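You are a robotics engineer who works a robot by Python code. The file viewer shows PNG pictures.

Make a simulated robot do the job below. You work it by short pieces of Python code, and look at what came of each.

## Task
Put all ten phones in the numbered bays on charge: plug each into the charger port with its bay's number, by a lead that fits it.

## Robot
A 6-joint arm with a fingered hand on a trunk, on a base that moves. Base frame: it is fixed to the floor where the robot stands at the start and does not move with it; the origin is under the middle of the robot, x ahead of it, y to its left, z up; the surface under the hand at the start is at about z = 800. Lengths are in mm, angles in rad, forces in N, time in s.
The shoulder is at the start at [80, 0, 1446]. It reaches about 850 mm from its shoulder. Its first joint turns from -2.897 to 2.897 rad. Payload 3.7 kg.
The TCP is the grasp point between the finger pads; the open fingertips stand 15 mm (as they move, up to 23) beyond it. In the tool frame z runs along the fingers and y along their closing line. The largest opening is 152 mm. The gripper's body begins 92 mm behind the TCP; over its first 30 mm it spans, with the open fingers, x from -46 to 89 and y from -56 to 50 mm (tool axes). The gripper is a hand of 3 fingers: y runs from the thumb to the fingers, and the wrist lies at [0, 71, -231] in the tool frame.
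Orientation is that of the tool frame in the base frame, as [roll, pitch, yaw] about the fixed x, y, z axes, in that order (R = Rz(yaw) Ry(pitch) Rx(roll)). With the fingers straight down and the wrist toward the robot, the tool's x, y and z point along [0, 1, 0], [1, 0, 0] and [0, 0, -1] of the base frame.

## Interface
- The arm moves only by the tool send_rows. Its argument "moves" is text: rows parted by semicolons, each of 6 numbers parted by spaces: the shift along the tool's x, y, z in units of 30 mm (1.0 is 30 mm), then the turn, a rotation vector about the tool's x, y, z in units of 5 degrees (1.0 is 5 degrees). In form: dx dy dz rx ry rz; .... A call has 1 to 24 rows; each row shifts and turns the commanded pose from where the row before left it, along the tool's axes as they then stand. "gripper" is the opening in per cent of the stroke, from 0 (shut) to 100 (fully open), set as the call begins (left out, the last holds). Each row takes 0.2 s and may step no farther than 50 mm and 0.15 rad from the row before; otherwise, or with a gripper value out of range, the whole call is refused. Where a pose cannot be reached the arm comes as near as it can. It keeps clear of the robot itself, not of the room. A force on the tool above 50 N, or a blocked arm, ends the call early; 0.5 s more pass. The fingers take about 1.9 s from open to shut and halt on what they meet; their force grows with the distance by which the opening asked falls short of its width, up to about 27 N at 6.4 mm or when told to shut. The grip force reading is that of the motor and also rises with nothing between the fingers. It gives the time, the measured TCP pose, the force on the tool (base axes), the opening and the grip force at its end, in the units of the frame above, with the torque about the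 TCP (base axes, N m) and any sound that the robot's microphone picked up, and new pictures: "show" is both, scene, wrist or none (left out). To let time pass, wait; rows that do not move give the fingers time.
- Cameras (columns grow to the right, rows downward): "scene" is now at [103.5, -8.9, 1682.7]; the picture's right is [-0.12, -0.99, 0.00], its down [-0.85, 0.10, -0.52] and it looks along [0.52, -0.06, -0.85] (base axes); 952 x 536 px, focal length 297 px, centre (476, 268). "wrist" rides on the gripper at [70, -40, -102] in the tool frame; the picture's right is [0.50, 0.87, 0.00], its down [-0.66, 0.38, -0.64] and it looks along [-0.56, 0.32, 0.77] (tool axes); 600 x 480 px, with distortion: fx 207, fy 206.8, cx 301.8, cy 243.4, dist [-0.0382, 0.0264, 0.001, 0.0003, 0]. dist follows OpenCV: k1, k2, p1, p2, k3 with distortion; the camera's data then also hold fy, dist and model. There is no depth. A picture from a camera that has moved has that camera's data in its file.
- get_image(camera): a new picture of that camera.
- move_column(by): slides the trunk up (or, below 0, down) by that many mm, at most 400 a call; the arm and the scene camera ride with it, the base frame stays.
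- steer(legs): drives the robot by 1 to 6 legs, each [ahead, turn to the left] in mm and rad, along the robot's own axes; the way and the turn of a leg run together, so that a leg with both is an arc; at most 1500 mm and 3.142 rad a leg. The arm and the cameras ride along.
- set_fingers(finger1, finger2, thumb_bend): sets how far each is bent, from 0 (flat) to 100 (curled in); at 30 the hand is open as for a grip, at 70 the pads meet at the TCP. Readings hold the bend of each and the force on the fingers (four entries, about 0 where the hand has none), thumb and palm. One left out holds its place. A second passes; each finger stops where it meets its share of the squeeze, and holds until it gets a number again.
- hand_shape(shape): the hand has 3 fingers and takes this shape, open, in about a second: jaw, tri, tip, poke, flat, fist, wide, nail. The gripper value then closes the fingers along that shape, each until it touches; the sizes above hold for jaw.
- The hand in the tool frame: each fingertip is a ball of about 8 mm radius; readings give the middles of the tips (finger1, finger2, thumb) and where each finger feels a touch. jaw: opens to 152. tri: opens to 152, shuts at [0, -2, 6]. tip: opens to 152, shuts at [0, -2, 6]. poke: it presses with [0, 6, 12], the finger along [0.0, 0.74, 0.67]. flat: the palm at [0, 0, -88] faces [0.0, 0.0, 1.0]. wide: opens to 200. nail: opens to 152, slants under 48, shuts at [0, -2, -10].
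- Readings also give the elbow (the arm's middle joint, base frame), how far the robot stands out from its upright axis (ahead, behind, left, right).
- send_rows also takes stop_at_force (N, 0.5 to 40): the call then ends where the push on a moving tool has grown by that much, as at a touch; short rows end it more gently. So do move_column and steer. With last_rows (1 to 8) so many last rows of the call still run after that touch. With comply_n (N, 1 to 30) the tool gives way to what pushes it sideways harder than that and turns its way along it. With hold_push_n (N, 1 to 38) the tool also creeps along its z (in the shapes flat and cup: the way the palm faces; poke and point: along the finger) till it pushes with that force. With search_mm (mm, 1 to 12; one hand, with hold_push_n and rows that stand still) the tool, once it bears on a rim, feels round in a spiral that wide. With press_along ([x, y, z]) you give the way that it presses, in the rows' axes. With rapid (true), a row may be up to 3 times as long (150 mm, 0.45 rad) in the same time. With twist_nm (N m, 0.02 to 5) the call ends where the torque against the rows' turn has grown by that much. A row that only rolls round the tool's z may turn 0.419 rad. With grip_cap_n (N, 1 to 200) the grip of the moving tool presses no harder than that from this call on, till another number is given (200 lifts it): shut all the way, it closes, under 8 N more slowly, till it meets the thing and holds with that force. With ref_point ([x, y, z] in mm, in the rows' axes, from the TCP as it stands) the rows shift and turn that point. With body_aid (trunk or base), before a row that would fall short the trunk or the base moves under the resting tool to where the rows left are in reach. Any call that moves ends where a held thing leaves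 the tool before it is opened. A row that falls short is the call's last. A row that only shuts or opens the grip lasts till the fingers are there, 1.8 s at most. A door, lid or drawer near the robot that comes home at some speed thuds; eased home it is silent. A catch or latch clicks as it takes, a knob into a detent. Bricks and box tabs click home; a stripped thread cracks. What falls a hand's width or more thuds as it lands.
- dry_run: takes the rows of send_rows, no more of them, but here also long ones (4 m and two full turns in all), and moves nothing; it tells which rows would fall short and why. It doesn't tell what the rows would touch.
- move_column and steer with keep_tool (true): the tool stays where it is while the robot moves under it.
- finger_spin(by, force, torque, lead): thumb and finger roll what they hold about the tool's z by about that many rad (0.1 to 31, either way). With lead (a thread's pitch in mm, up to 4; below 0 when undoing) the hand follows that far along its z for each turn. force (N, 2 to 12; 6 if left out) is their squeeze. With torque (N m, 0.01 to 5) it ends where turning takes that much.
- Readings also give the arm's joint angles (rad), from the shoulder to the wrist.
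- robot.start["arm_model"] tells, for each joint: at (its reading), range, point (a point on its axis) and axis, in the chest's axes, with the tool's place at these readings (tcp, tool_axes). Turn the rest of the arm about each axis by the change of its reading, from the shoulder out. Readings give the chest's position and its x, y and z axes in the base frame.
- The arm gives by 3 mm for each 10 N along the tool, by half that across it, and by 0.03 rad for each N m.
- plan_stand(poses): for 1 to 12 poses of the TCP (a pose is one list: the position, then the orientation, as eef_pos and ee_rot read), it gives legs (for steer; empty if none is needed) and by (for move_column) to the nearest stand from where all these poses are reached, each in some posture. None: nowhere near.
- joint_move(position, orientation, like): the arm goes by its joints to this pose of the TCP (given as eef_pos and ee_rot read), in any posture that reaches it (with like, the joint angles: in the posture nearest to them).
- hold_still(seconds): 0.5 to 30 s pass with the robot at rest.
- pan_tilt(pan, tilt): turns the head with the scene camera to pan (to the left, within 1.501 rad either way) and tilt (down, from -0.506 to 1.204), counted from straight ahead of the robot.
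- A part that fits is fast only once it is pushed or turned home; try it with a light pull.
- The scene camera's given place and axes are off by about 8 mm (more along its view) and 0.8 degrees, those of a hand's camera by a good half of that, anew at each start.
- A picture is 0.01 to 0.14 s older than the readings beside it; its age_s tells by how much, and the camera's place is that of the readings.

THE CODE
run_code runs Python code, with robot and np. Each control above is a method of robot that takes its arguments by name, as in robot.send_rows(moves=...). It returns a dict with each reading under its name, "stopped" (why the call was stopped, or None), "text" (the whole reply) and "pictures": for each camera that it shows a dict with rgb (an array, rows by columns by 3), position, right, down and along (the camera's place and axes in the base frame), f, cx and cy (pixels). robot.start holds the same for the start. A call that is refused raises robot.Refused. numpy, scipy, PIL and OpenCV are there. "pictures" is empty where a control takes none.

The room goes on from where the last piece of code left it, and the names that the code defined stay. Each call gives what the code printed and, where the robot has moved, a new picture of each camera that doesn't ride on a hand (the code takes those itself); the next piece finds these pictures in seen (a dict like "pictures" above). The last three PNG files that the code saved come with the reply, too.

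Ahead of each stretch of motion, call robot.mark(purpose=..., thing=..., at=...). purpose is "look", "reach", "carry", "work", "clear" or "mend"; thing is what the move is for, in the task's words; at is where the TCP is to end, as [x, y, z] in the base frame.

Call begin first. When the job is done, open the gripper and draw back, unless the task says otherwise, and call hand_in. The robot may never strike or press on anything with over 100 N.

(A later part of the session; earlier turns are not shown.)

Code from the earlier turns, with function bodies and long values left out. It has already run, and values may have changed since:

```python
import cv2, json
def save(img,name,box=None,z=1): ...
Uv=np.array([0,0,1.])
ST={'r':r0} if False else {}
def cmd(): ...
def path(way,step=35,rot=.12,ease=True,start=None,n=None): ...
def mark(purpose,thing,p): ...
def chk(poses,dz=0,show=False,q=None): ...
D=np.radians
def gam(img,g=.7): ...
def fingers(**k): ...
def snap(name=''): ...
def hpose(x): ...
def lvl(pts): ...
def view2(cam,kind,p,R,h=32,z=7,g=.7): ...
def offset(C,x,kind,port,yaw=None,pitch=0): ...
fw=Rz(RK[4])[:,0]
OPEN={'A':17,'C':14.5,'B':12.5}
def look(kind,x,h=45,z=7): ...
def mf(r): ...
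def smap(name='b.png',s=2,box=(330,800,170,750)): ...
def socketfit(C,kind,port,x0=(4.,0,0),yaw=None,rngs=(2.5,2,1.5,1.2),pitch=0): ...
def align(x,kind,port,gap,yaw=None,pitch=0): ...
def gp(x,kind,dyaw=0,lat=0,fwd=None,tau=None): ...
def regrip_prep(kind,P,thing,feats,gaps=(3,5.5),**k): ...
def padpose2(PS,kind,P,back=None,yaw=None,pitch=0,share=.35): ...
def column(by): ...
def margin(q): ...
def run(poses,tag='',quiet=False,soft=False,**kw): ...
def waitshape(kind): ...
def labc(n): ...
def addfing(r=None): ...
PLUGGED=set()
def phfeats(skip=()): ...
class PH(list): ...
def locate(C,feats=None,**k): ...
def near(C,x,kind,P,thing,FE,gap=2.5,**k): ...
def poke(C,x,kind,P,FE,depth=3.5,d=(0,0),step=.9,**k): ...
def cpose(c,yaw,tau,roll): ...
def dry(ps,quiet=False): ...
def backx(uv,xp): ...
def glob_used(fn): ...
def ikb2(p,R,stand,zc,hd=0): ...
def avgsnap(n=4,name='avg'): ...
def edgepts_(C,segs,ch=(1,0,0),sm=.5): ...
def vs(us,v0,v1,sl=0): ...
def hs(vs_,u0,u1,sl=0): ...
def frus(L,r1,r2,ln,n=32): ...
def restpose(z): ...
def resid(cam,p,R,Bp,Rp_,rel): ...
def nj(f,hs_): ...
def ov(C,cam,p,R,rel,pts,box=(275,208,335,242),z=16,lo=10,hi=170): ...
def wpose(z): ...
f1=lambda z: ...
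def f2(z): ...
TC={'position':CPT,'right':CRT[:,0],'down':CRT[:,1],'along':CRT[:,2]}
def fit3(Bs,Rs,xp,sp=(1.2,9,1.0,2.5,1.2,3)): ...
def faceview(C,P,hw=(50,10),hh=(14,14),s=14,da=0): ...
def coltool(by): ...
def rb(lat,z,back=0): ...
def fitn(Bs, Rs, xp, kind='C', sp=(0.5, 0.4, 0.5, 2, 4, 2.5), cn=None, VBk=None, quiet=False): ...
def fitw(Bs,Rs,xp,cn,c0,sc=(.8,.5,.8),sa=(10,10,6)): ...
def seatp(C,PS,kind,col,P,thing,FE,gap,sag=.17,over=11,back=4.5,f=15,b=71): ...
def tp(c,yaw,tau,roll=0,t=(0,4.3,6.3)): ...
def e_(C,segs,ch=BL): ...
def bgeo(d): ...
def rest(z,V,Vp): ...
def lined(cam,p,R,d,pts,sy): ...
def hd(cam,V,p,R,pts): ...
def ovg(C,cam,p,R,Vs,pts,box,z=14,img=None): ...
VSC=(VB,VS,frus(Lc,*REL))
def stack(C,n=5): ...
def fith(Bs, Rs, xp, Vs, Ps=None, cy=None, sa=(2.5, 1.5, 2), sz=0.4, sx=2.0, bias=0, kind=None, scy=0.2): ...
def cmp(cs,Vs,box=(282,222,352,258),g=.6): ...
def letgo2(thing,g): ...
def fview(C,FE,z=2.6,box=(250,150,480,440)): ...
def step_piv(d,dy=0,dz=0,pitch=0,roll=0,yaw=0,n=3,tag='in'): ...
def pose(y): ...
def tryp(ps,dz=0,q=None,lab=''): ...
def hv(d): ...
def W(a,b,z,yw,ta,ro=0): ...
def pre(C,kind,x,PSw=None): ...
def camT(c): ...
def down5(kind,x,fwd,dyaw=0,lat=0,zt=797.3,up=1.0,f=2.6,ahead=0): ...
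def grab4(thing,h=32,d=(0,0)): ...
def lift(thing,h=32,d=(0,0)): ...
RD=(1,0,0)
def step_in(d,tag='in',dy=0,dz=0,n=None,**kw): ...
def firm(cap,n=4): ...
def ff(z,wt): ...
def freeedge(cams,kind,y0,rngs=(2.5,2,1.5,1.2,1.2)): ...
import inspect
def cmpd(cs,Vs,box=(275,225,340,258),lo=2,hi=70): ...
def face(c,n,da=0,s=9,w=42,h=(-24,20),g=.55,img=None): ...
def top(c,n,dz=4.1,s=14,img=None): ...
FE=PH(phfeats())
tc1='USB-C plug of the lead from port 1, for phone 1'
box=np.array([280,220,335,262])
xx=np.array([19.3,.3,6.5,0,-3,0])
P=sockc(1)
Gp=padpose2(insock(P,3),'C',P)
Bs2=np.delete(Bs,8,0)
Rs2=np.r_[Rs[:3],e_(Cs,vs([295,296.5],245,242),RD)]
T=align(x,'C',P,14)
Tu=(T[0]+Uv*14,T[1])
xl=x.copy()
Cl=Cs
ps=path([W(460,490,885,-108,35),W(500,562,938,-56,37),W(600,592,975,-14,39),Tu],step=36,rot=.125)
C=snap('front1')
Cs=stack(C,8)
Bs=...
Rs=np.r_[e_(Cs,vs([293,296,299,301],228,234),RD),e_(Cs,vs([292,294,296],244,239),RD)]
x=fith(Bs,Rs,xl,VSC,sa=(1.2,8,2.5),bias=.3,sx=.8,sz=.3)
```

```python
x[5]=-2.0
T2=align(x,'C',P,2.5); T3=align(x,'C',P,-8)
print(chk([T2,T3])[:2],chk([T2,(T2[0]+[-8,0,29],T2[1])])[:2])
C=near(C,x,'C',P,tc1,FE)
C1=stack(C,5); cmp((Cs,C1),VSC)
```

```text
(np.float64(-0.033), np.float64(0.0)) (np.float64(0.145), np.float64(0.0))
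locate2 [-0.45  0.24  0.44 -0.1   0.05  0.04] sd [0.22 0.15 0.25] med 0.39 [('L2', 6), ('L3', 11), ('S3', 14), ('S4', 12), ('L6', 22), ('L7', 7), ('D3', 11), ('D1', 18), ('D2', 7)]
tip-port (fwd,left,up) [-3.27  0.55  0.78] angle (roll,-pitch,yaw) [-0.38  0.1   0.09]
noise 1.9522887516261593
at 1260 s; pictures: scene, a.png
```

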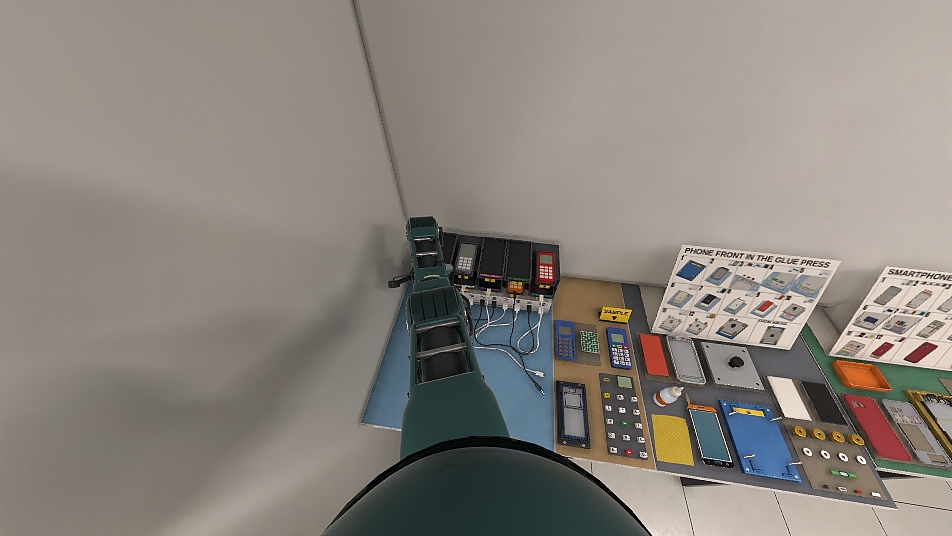

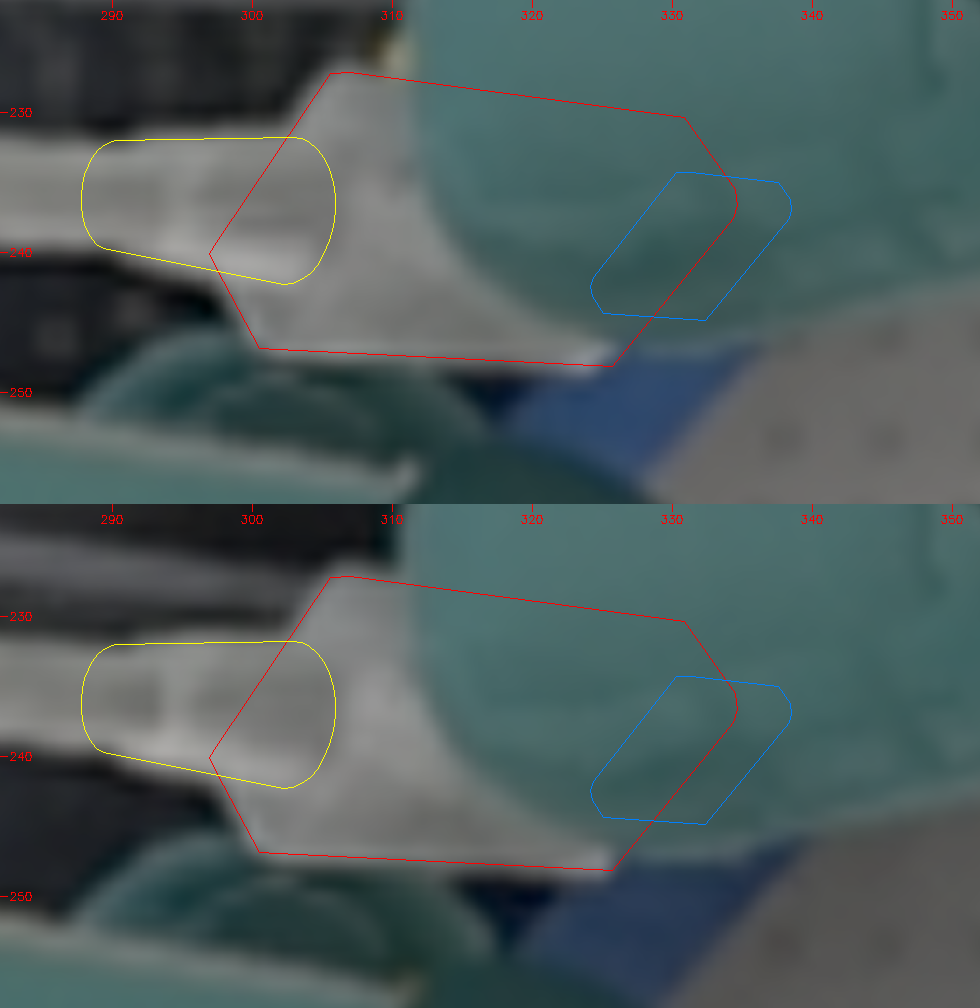

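```python
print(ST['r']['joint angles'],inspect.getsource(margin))
q0=np.array(ST['r']['joint angles'])
for dz in (0,-8,-14,-20,-26,-32):
    m=lambda T: (lambda o:(round(float(o[0]),2),round(o[2][-1][3],2),round(o[2][-1][5],2)))(chk([T2,T],dz=dz))
    print(dz,m(T3),m((T2[0]+[-7,0,29],T2[1])),m((Gp[0]+[0,0,12],Gp[1])),m((Gp[0]+[14,0,3],Gp[1])),m((Gp[0]+[-14,0,30],Gp[1])))
```

```text
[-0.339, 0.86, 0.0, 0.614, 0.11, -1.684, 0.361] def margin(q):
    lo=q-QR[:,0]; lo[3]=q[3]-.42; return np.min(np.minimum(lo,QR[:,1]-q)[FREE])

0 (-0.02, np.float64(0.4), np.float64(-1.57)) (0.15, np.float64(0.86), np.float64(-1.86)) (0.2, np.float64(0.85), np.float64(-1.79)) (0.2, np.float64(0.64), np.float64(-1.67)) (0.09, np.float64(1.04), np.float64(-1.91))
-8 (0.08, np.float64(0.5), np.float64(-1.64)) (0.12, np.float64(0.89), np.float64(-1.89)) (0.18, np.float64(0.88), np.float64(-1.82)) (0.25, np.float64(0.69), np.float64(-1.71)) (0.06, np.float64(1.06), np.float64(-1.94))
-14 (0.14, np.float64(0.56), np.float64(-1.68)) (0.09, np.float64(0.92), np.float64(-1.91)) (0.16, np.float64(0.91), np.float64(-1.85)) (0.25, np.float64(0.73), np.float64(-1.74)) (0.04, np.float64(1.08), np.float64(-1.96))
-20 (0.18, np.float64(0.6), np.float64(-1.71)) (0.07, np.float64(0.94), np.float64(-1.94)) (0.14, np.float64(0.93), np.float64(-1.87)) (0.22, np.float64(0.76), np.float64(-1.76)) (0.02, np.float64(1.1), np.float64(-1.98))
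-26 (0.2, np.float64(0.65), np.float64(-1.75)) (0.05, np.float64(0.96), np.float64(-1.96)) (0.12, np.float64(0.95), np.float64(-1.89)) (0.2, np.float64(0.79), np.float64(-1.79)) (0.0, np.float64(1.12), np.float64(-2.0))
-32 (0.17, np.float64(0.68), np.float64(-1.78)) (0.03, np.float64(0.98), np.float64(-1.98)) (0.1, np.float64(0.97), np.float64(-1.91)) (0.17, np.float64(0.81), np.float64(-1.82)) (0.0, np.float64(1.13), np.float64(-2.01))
at 1260 s; pictures: none, as the robot has not moved
```

```python
r=coltool(-12)
C=snap('near'); locate(C,FE); offset(C,x,'C',P); print(r['joint angles'],mf(r))
save(gam(C['rgb'],.8),'b.png',z=2)
```

```text
column None 1454.5 [-0.2 -0.1  0. ]
locate2 [ 0.01  0.46  0.32 -0.04  0.02 -0.  ] sd [0.22 0.16 0.25] med 0.37 [('L2', 6), ('L3', 11), ('S3', 14), ('S4', 12), ('L6', 24), ('L7', 7), ('D3', 11), ('D1', 18), ('D2', 6)]
tip-port (fwd,left,up) [-3.37  0.72  0.74] angle (roll,-pitch,yaw) [-0.45  0.22  0.07]
[-0.339, 0.845, 0.0, 0.688, 0.112, -1.744, 0.367] [-0.13  0.48 -0.4 ]
at 1261 s; pictures: scene, b.png
```

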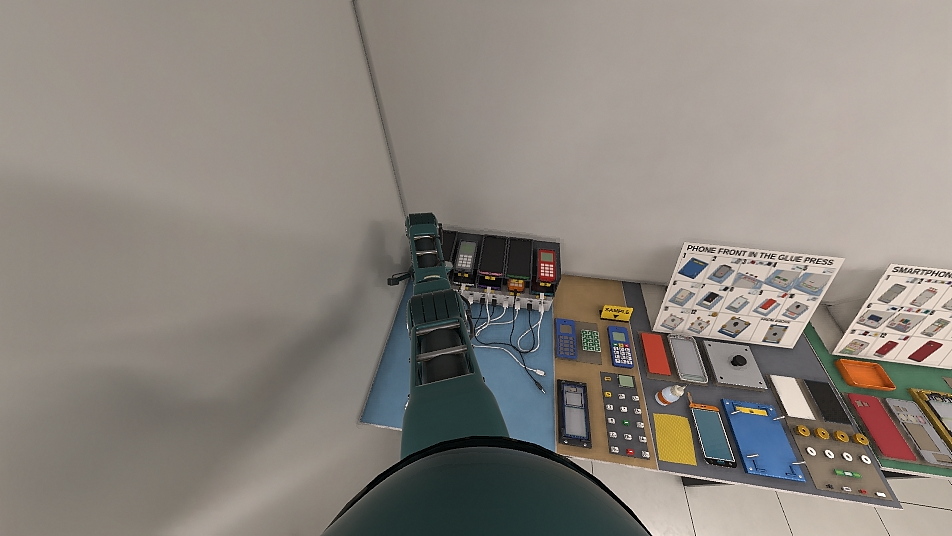

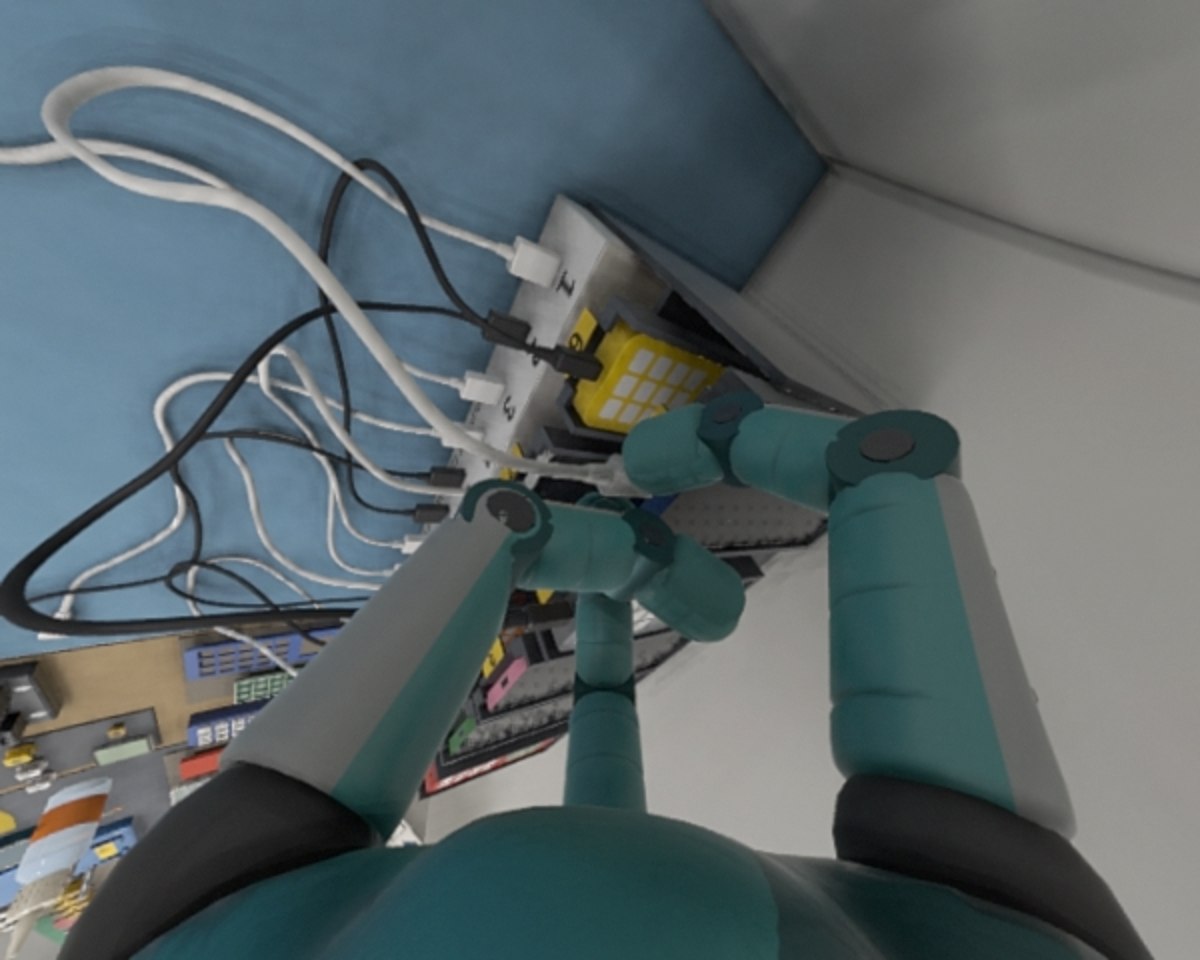

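```python
mark('work',tc1,align(x,'C',P,-4.3)[0])
C=poke(C,x,'C',P,FE,depth=3.4,d=(-.65,-.65))
C2=stack(C,5); cmp((C1,C2),VSC)
```

```text
F [-2.3   0.75 -0.11] T [-0.02 -0.03  0.05] acts at y,z [22. 14.]
None
locate2 [-0.61 -0.96 -0.56 -0.08  0.07  0.03] sd [0.21 0.15 0.24] med 0.46 [('L1', 6), ('L2', 9), ('L3', 11), ('S3', 14), ('S4', 13), ('L6', 24), ('D3', 10), ('D1', 18), ('D2', 6)]
tip-port (fwd,left,up) [ 2.66 -0.07 -0.13] angle (roll,-pitch,yaw) [-0.42  0.17  0.17]
touch [array([6.4, 7.3, 6. ]), array([ 6. , -5.6,  6.9])] tips [array([ 1.5, 12.6, 13.1]), array([  1. , -12.6,  12.2])] [12.8, 12.2]
noise 3.842171948220789
at 1263 s; pictures: scene, a.png
```

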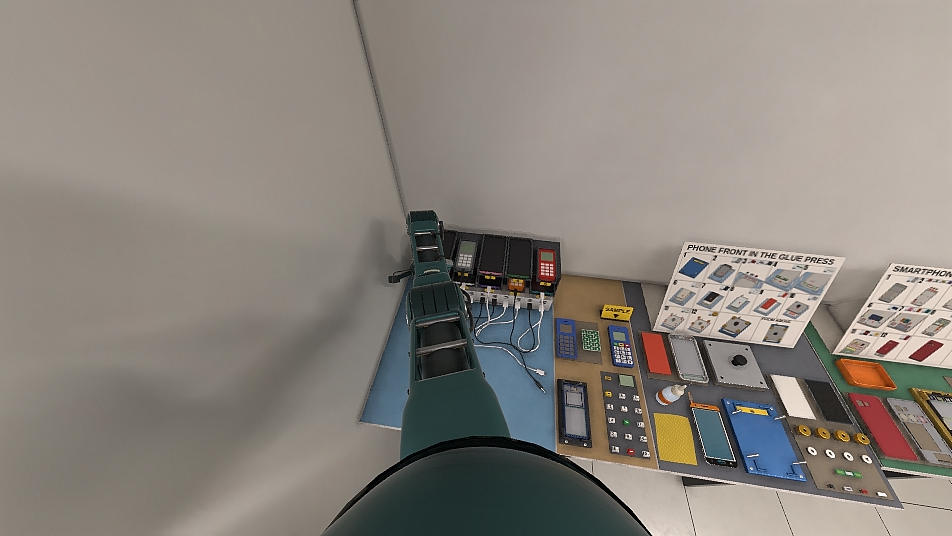

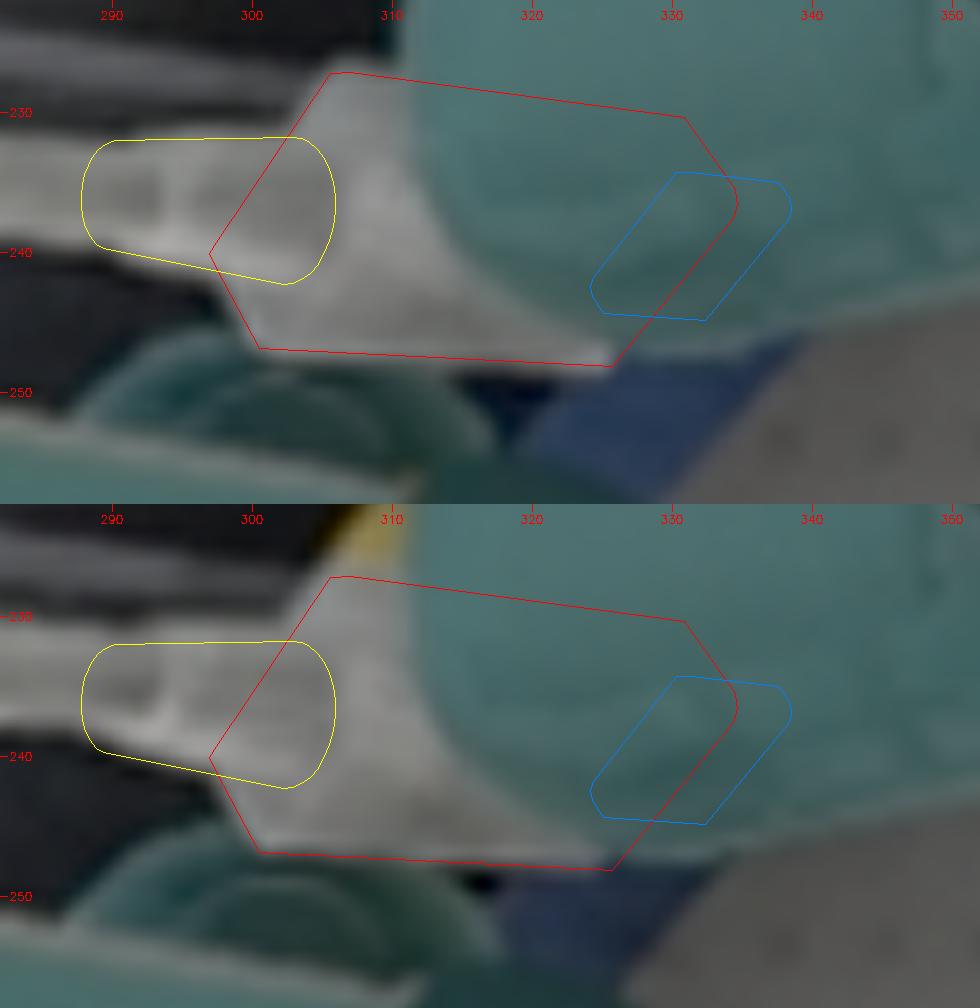

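```python
C=step_in(3.0,dy=.4,dz=1.0)
C3=stack(C,4); cmp((C2,C3),VSC)
```

```text
F [-5.6   0.35  0.27] T [ 0.   -0.01  0.01] acts at y,z [2. 3.]
None [15.2, 14.8] [72.0, 73.0] [array([7.2, 7. , 6.2]), array([ 5. , -4.6,  6.6])] [array([ 1.8, 14.4, 11.8]), array([  1. , -12.6,  12.2])]
tip-port (fwd,left,up) [4.86 0.23 1.24] angle (roll,-pitch,yaw) [-0.48  0.29  0.14]
noise 1.9981017284168916
at 1265 s; pictures: scene, a.png
```

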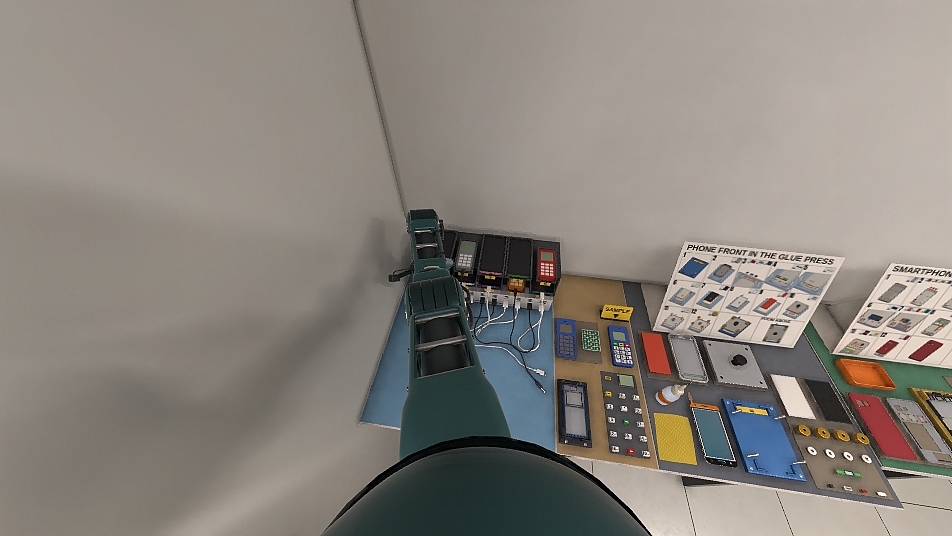

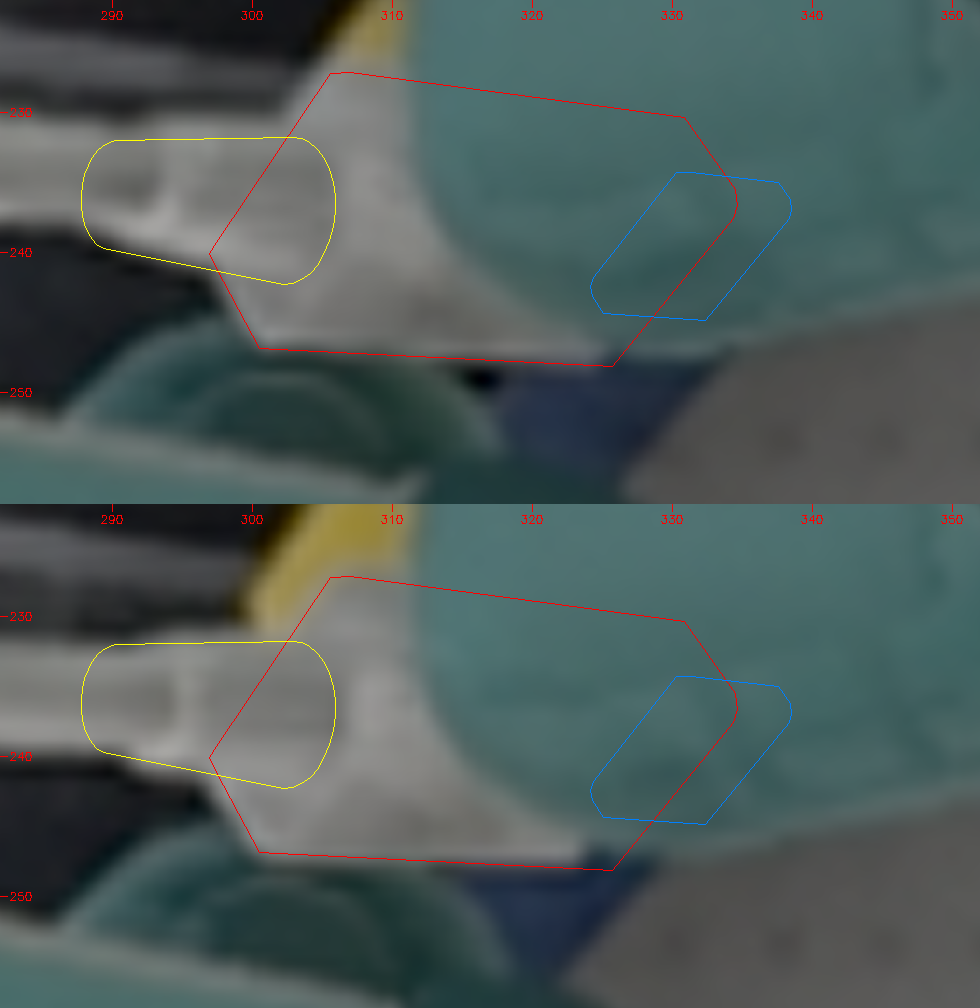

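```python
C=step_in(1.6,dy=-.9,dz=0)
C4=stack(C,4); cmp((C3,C4),VSC)
```

```text
F [-6.8   0.85  1.03] T [ 0.01 -0.06  0.04] acts at y,z [6. 8.]
None [14.6, 14.1] [72.0, 73.0] [array([6.4, 7.2, 6.9]), array([ 4.9, -5. ,  6.5])] [array([ 1.8, 13.2, 11.8]), array([ -0.1, -11.6,  12.6])]
tip-port (fwd,left,up) [ 5.78 -0.54  0.33] angle (roll,-pitch,yaw) [-0.49  0.28  0.18]
noise 1.8155424038106818
at 1266 s; pictures: scene, a.png
```

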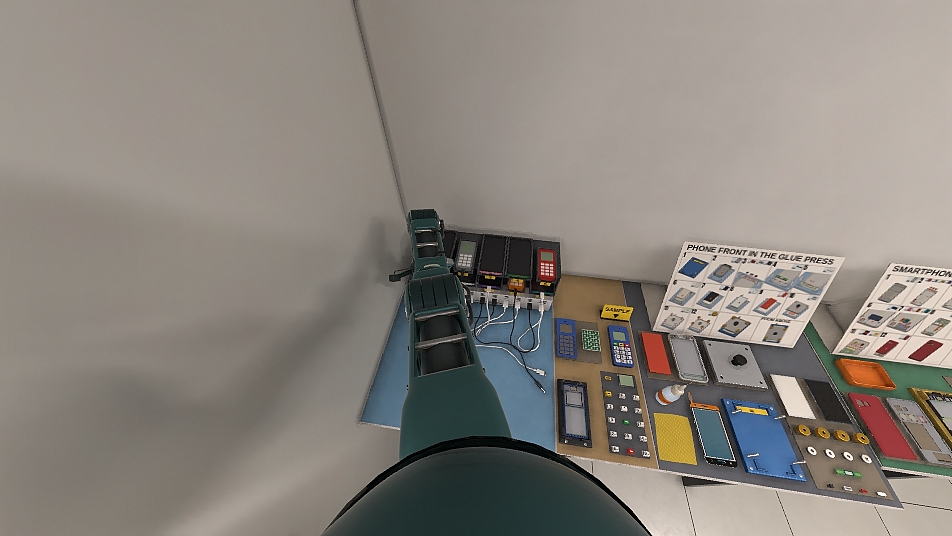

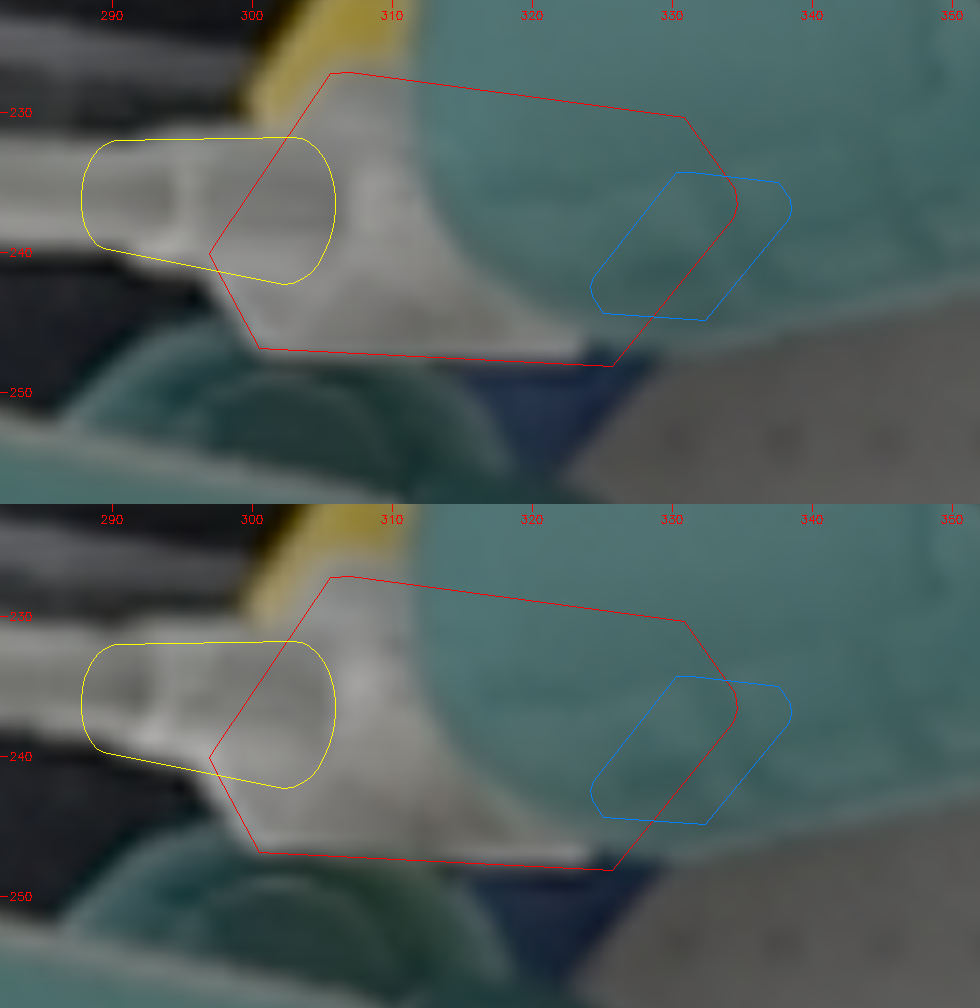

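```python
p,R=cmd(); print(chk([(p+[-16,0,29],R)])[:2])
C,y,PS=regrip_prep('C',P,tc1,FE,gaps=(2,3.5))
```

```text
(np.float64(0.11), np.float64(0.0))
let go t 1268.0 stop None p [ 715.27  591.86 1000.2 ] err [ 0.46 -0.4  -0.47] rerr [ 0.05 -0.12 -0.02] F [ 0.56  0.07 -0.1 ] ff [0.0, 0.0, 0.0, 0.1, 0.0, 0.0] zc 1452.6
fingers None [66.0, 66.0, 100.0] [(18.8, 4.3), (18.5, 3.5), (-27.6, -37.5)] [0.0, 0.0, 0.1, 0.0, 0.0, 0.1]
[63.0, 63.0, 99.0] [(21.8, 6.0), (21.8, 6.7), (-29.3, -40.1)]
locate2 [-0.69 -0.35  0.03 -0.01  0.05  0.01] sd [0.34 0.19 0.38] med 0.35 [('L1', 13), ('S3', 11), ('L6', 14), ('D1', 18), ('D2', 7)]
[(np.float64(60.5), [3.2, -0.5, 0.0, -0.1, 0.1, 1.3]), (np.float64(60.5), [3.1, -0.4, 0.1, -0.1, 0.1, 1.3]), (np.float64(59.4), [3.0, -0.1, 0.7, -0.1, 0.1, 1.3])]
at 1270 s; pictures: scene, a.png
```

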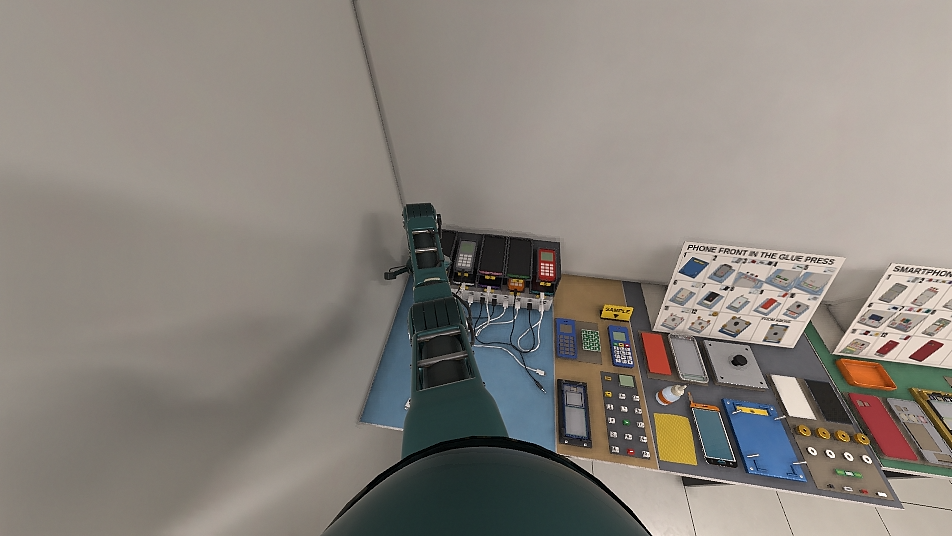

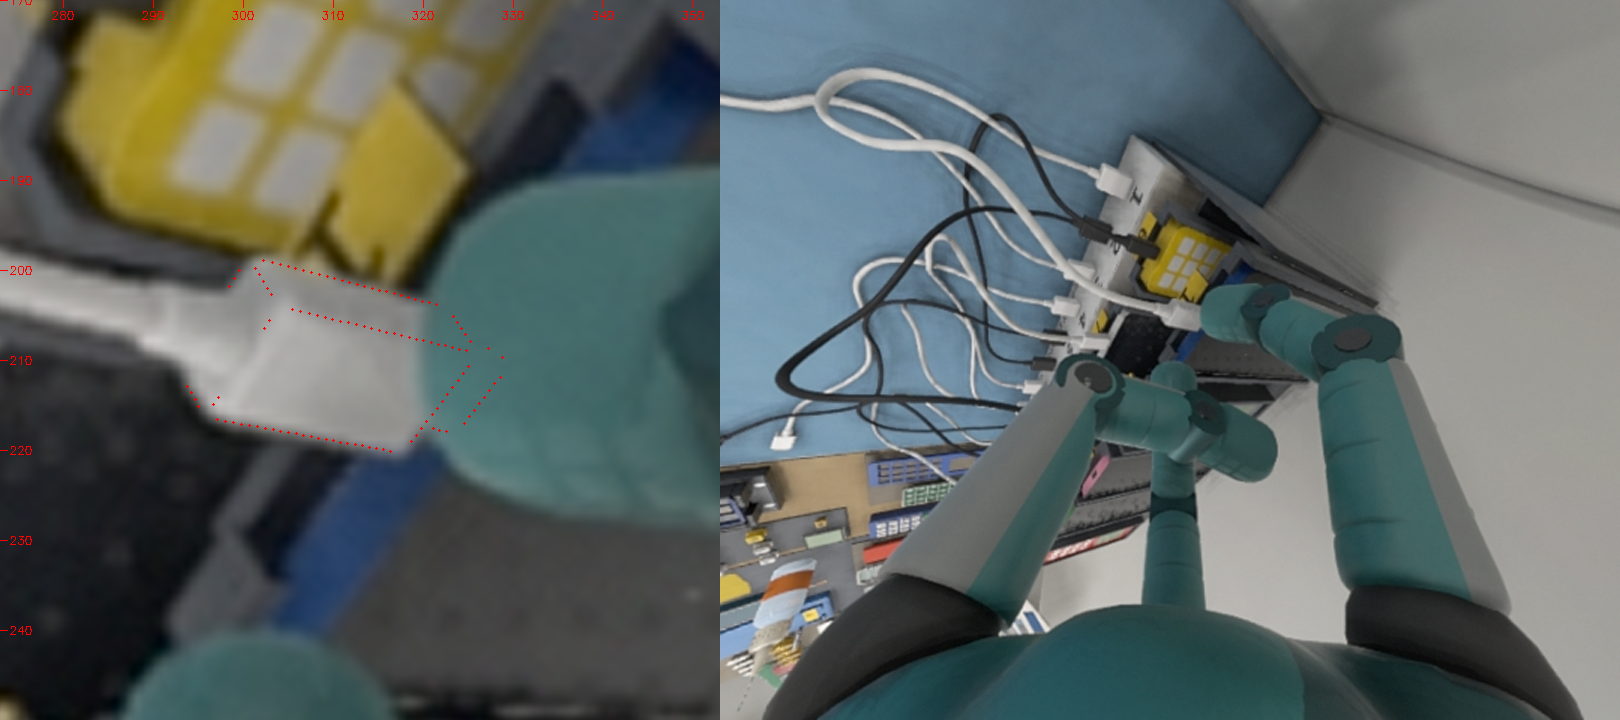

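```python
G=padpose2(PS,'C',P); print(chk([(G[0]+[0,0,12],G[1]),G,(G[0]+[15,0,3],G[1])])[:2])
C,o,ok=seatp(C,PS,'C','w',P,tc1,FE,3.1,b=72); print(ok)
```

```text
(np.float64(0.166), np.float64(0.0))
to pads t 1270.9 stop None p [719.25 589.16 978.1 ] err [-0.3  -2.87 -1.04] rerr [0.17 0.23 0.22] F [-0.27  0.46  0.5 ] ff [0.0, 0.0, 0.0, 0.0, 0.1, 0.0] zc 1452.6
locate2 [-0.66 -0.2   0.47  0.01  0.06 -0.02] sd [0.27 0.16 0.27] med 0.4 [('L1', 9), ('S3', 13), ('L6', 23), ('D3', 12), ('D5', 5), ('D1', 20), ('D2', 10)]
landing [-0.7  -1.56  0.27] [0.0, 0.0]
fingers None [67.0, 67.0, 100.0] [(14.0, 8.2), (14.2, 7.5), (-29.3, -40.1)] [8.6, 8.7, 0.0, 0.0, 0.0, 0.0]
[array([ 9.7,  6.4, -3.6]), array([10.3, -5.5, -3.5])] [-0.18  0.32  0.3 ]
locate2 [-0.58 -0.05  0.13 -0.04  0.01 -0.  ] sd [0.27 0.16 0.29] med 0.36 [('S3', 13), ('L6', 22), ('D3', 12), ('D5', 6), ('D1', 20), ('D2', 10)]
grip [-20.84  -0.76  -1.17]
{'heard': 'snap'}
push t 1273.7 stop None p [725.17 591.92 982.  ] err [-7.79  0.51 -0.42] rerr [-0.06  0.62  0.02] F [-11.51  -0.83   0.8 ] ff [11.9, 13.8, 0.0, 0.1, 0.0, 0.0] zc 1452.7
heard snap [-11.51  -0.83   0.8 ] [array([ 9.7,  6.2, -2.5]), array([ 9.1, -6.2, -3.8])]
grip now [-15.11   0.47   2.32] moved [5.74 1.23 3.49]
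pull t 1274.9 stop None p [722.66 592.59 980.7 ] err [ 2.84  1.47 -0.39] rerr [ 0.11 -0.18 -0.1 ] F [ 2.47 -0.4  -0.3 ] ff [7.2, 7.6, 0.0, 0.0, 0.1, 0.0] zc 1452.5
pull force [ 2.9  -0.42 -0.61] None
True
at 1275 s; pictures: scene, a.png
```

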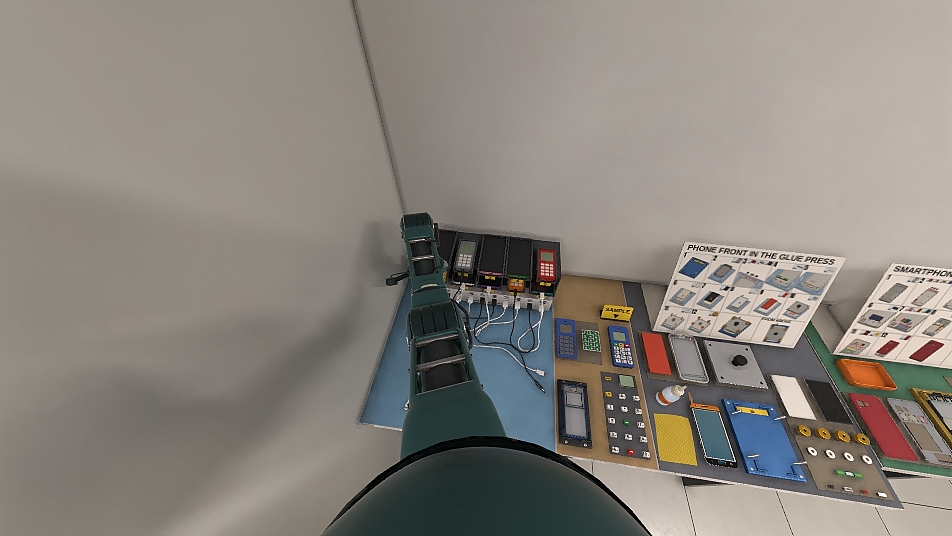

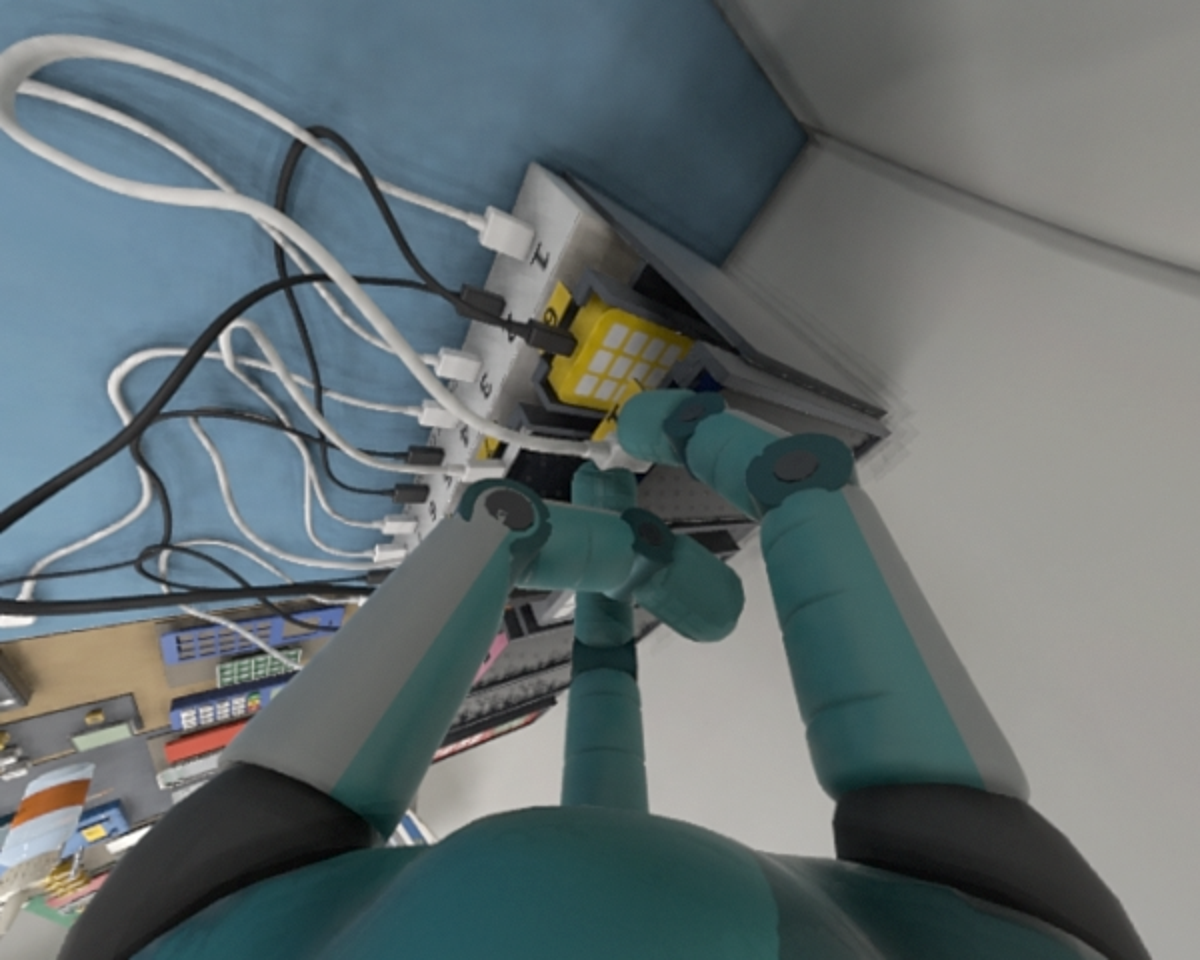

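```python
PLUGGED.add(1); FE=PH(phfeats())
p,R=cmd(); mark('clear',tc1,p+[-8,0,36]); r=fingers(finger1=62.7,finger2=62.7)
run(path([(p-fw*2+Uv*6,R),(p-fw*8+Uv*12,R)],step=8,ease=False),'clear',quiet=True)
column(26); print(ST['r']['chest position'])
C=snap('after1'); locate(C,FE)
y1,PS1=socketfit(C,'C',P,(0.5,0,0),rngs=(2.5,1.8,1.2))
save(np.hstack([view2(C['cam'],'C',*PS1,h=40,z=9),cv2.resize(gam(C['rgb'],.8),(900,720),interpolation=cv2.INTER_CUBIC)]),'a.png')
tc2='USB-C plug of the lead from port 3, for phone 3'
xc=np.array([393,616,D(165)])
G=gp(xc,'C',fwd=18.5); H=(G[0]+Uv*30,G[1]); print(H[0])
ps=path([W(640,600,1012,22,44),W(540,612,975,72,40),W(450,614,890,135,35),H],rot=.138,step=42); m,e,q=chk(ps); print(len(ps),m,e); print(q.round(2)[::3])
if len(ps)<=24: dry(ps)
```

```text
fingers None [62.0, 62.0, 100.0] [(24.2, 5.8), (23.8, 6.9), (-29.1, -39.7)] [0.0, 0.0, 0.0, 0.0, 0.1, 0.0]
column None 23.2 expected [ 711.83  591.2  1016.29] meas [ 713.17  592.09 1017.2 ]
[371.6, 168.7, 1475.5]
locate2 [-0.78 -0.2   0.03  0.02 -0.01 -0.  ] sd [0.26 0.18 0.3 ] med 0.38 [('L1', 17), ('L2', 9), ('L6', 14), ('D3', 9), ('D5', 6), ('D1', 17), ('D2', 7)]
in socket: gap,yaw,pitch,dy,dz,roll [ 0.29 -0.04  1.73  0.39 -0.08 -0.42] rms 0.42 103
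[410.87 611.21 825.6 ]
24 0.081 0.0
[[-0.37  0.68  0.    1.1   0.06 -1.9   0.35]
 [-0.4   0.34  0.    1.61 -0.   -1.88  0.04]
 [-0.36  0.24  0.    1.69  0.01 -1.9  -0.39]
 [-0.34  0.2   0.    1.7   0.   -1.9  -0.8 ]
 [-0.34  0.19  0.    1.63 -0.03 -1.82 -1.2 ]
 [-0.37  0.19  0.    1.51 -0.06 -1.7  -1.57]
 [-0.44  0.21  0.    1.39 -0.08 -1.57 -1.88]
 [-0.52  0.23  0.    1.18 -0.08 -1.35 -2.19]]
dry: ok
at 1278 s; pictures: scene, a.png
```

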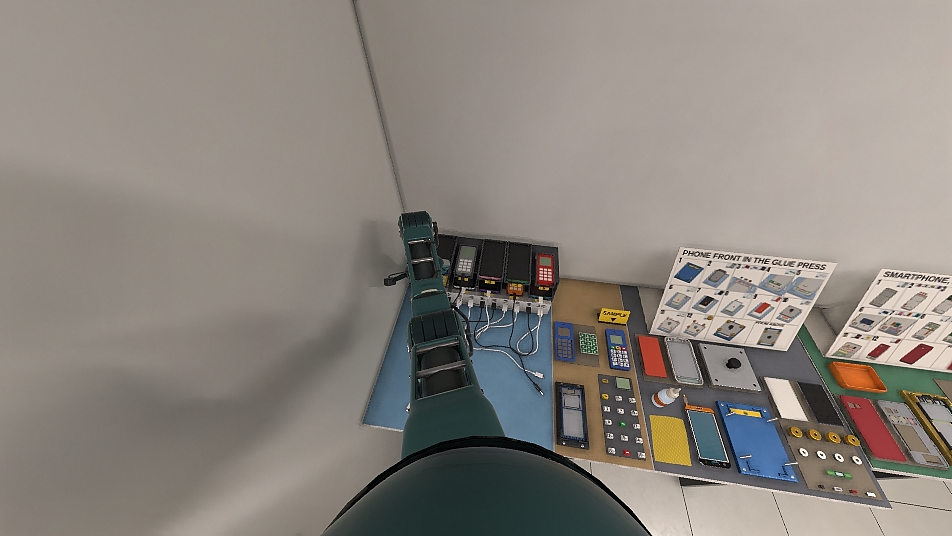

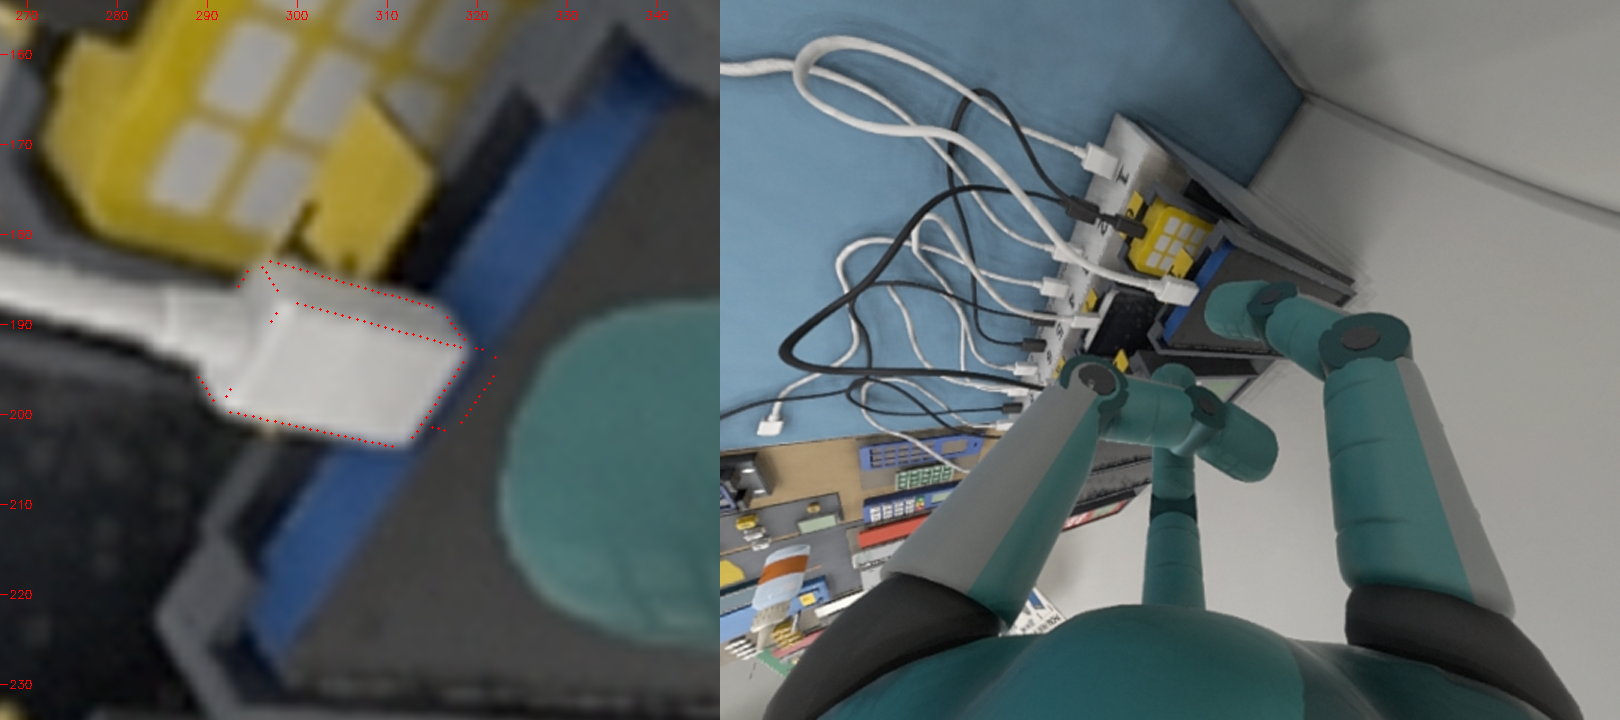

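```python
mark('reach',tc2,H[0]); r=run(ps,'hover',gripper=OPEN['C'],grip_cap_n=200)
waitshape('C'); fingers(thumb_bend=100)
xc=look('C',xc); S=smap()
```

```text
hover t 1282.7 stop None p [410.9  611.61 825.6 ] err [0.03 0.4  0.  ] rerr [ 0.23 -0.23 -0.21] F [ 0.47 -0.87  0.8 ] ff [0.1, 0.0, 0.1, 0.0, 0.0, 0.0] zc 1475.4
fingers None [70.0, 70.0, 99.0] [(20.5, -10.6), (18.7, -9.8), (-26.2, -37.6)] [0.1, 0.1, 0.0, 0.0, 0.1, 0.0]
plug [393.56 613.64] 161.4 shift [ 0.56 -2.36] 0.98 112 115
at 1284 s; pictures: scene, a.png, b.png
```

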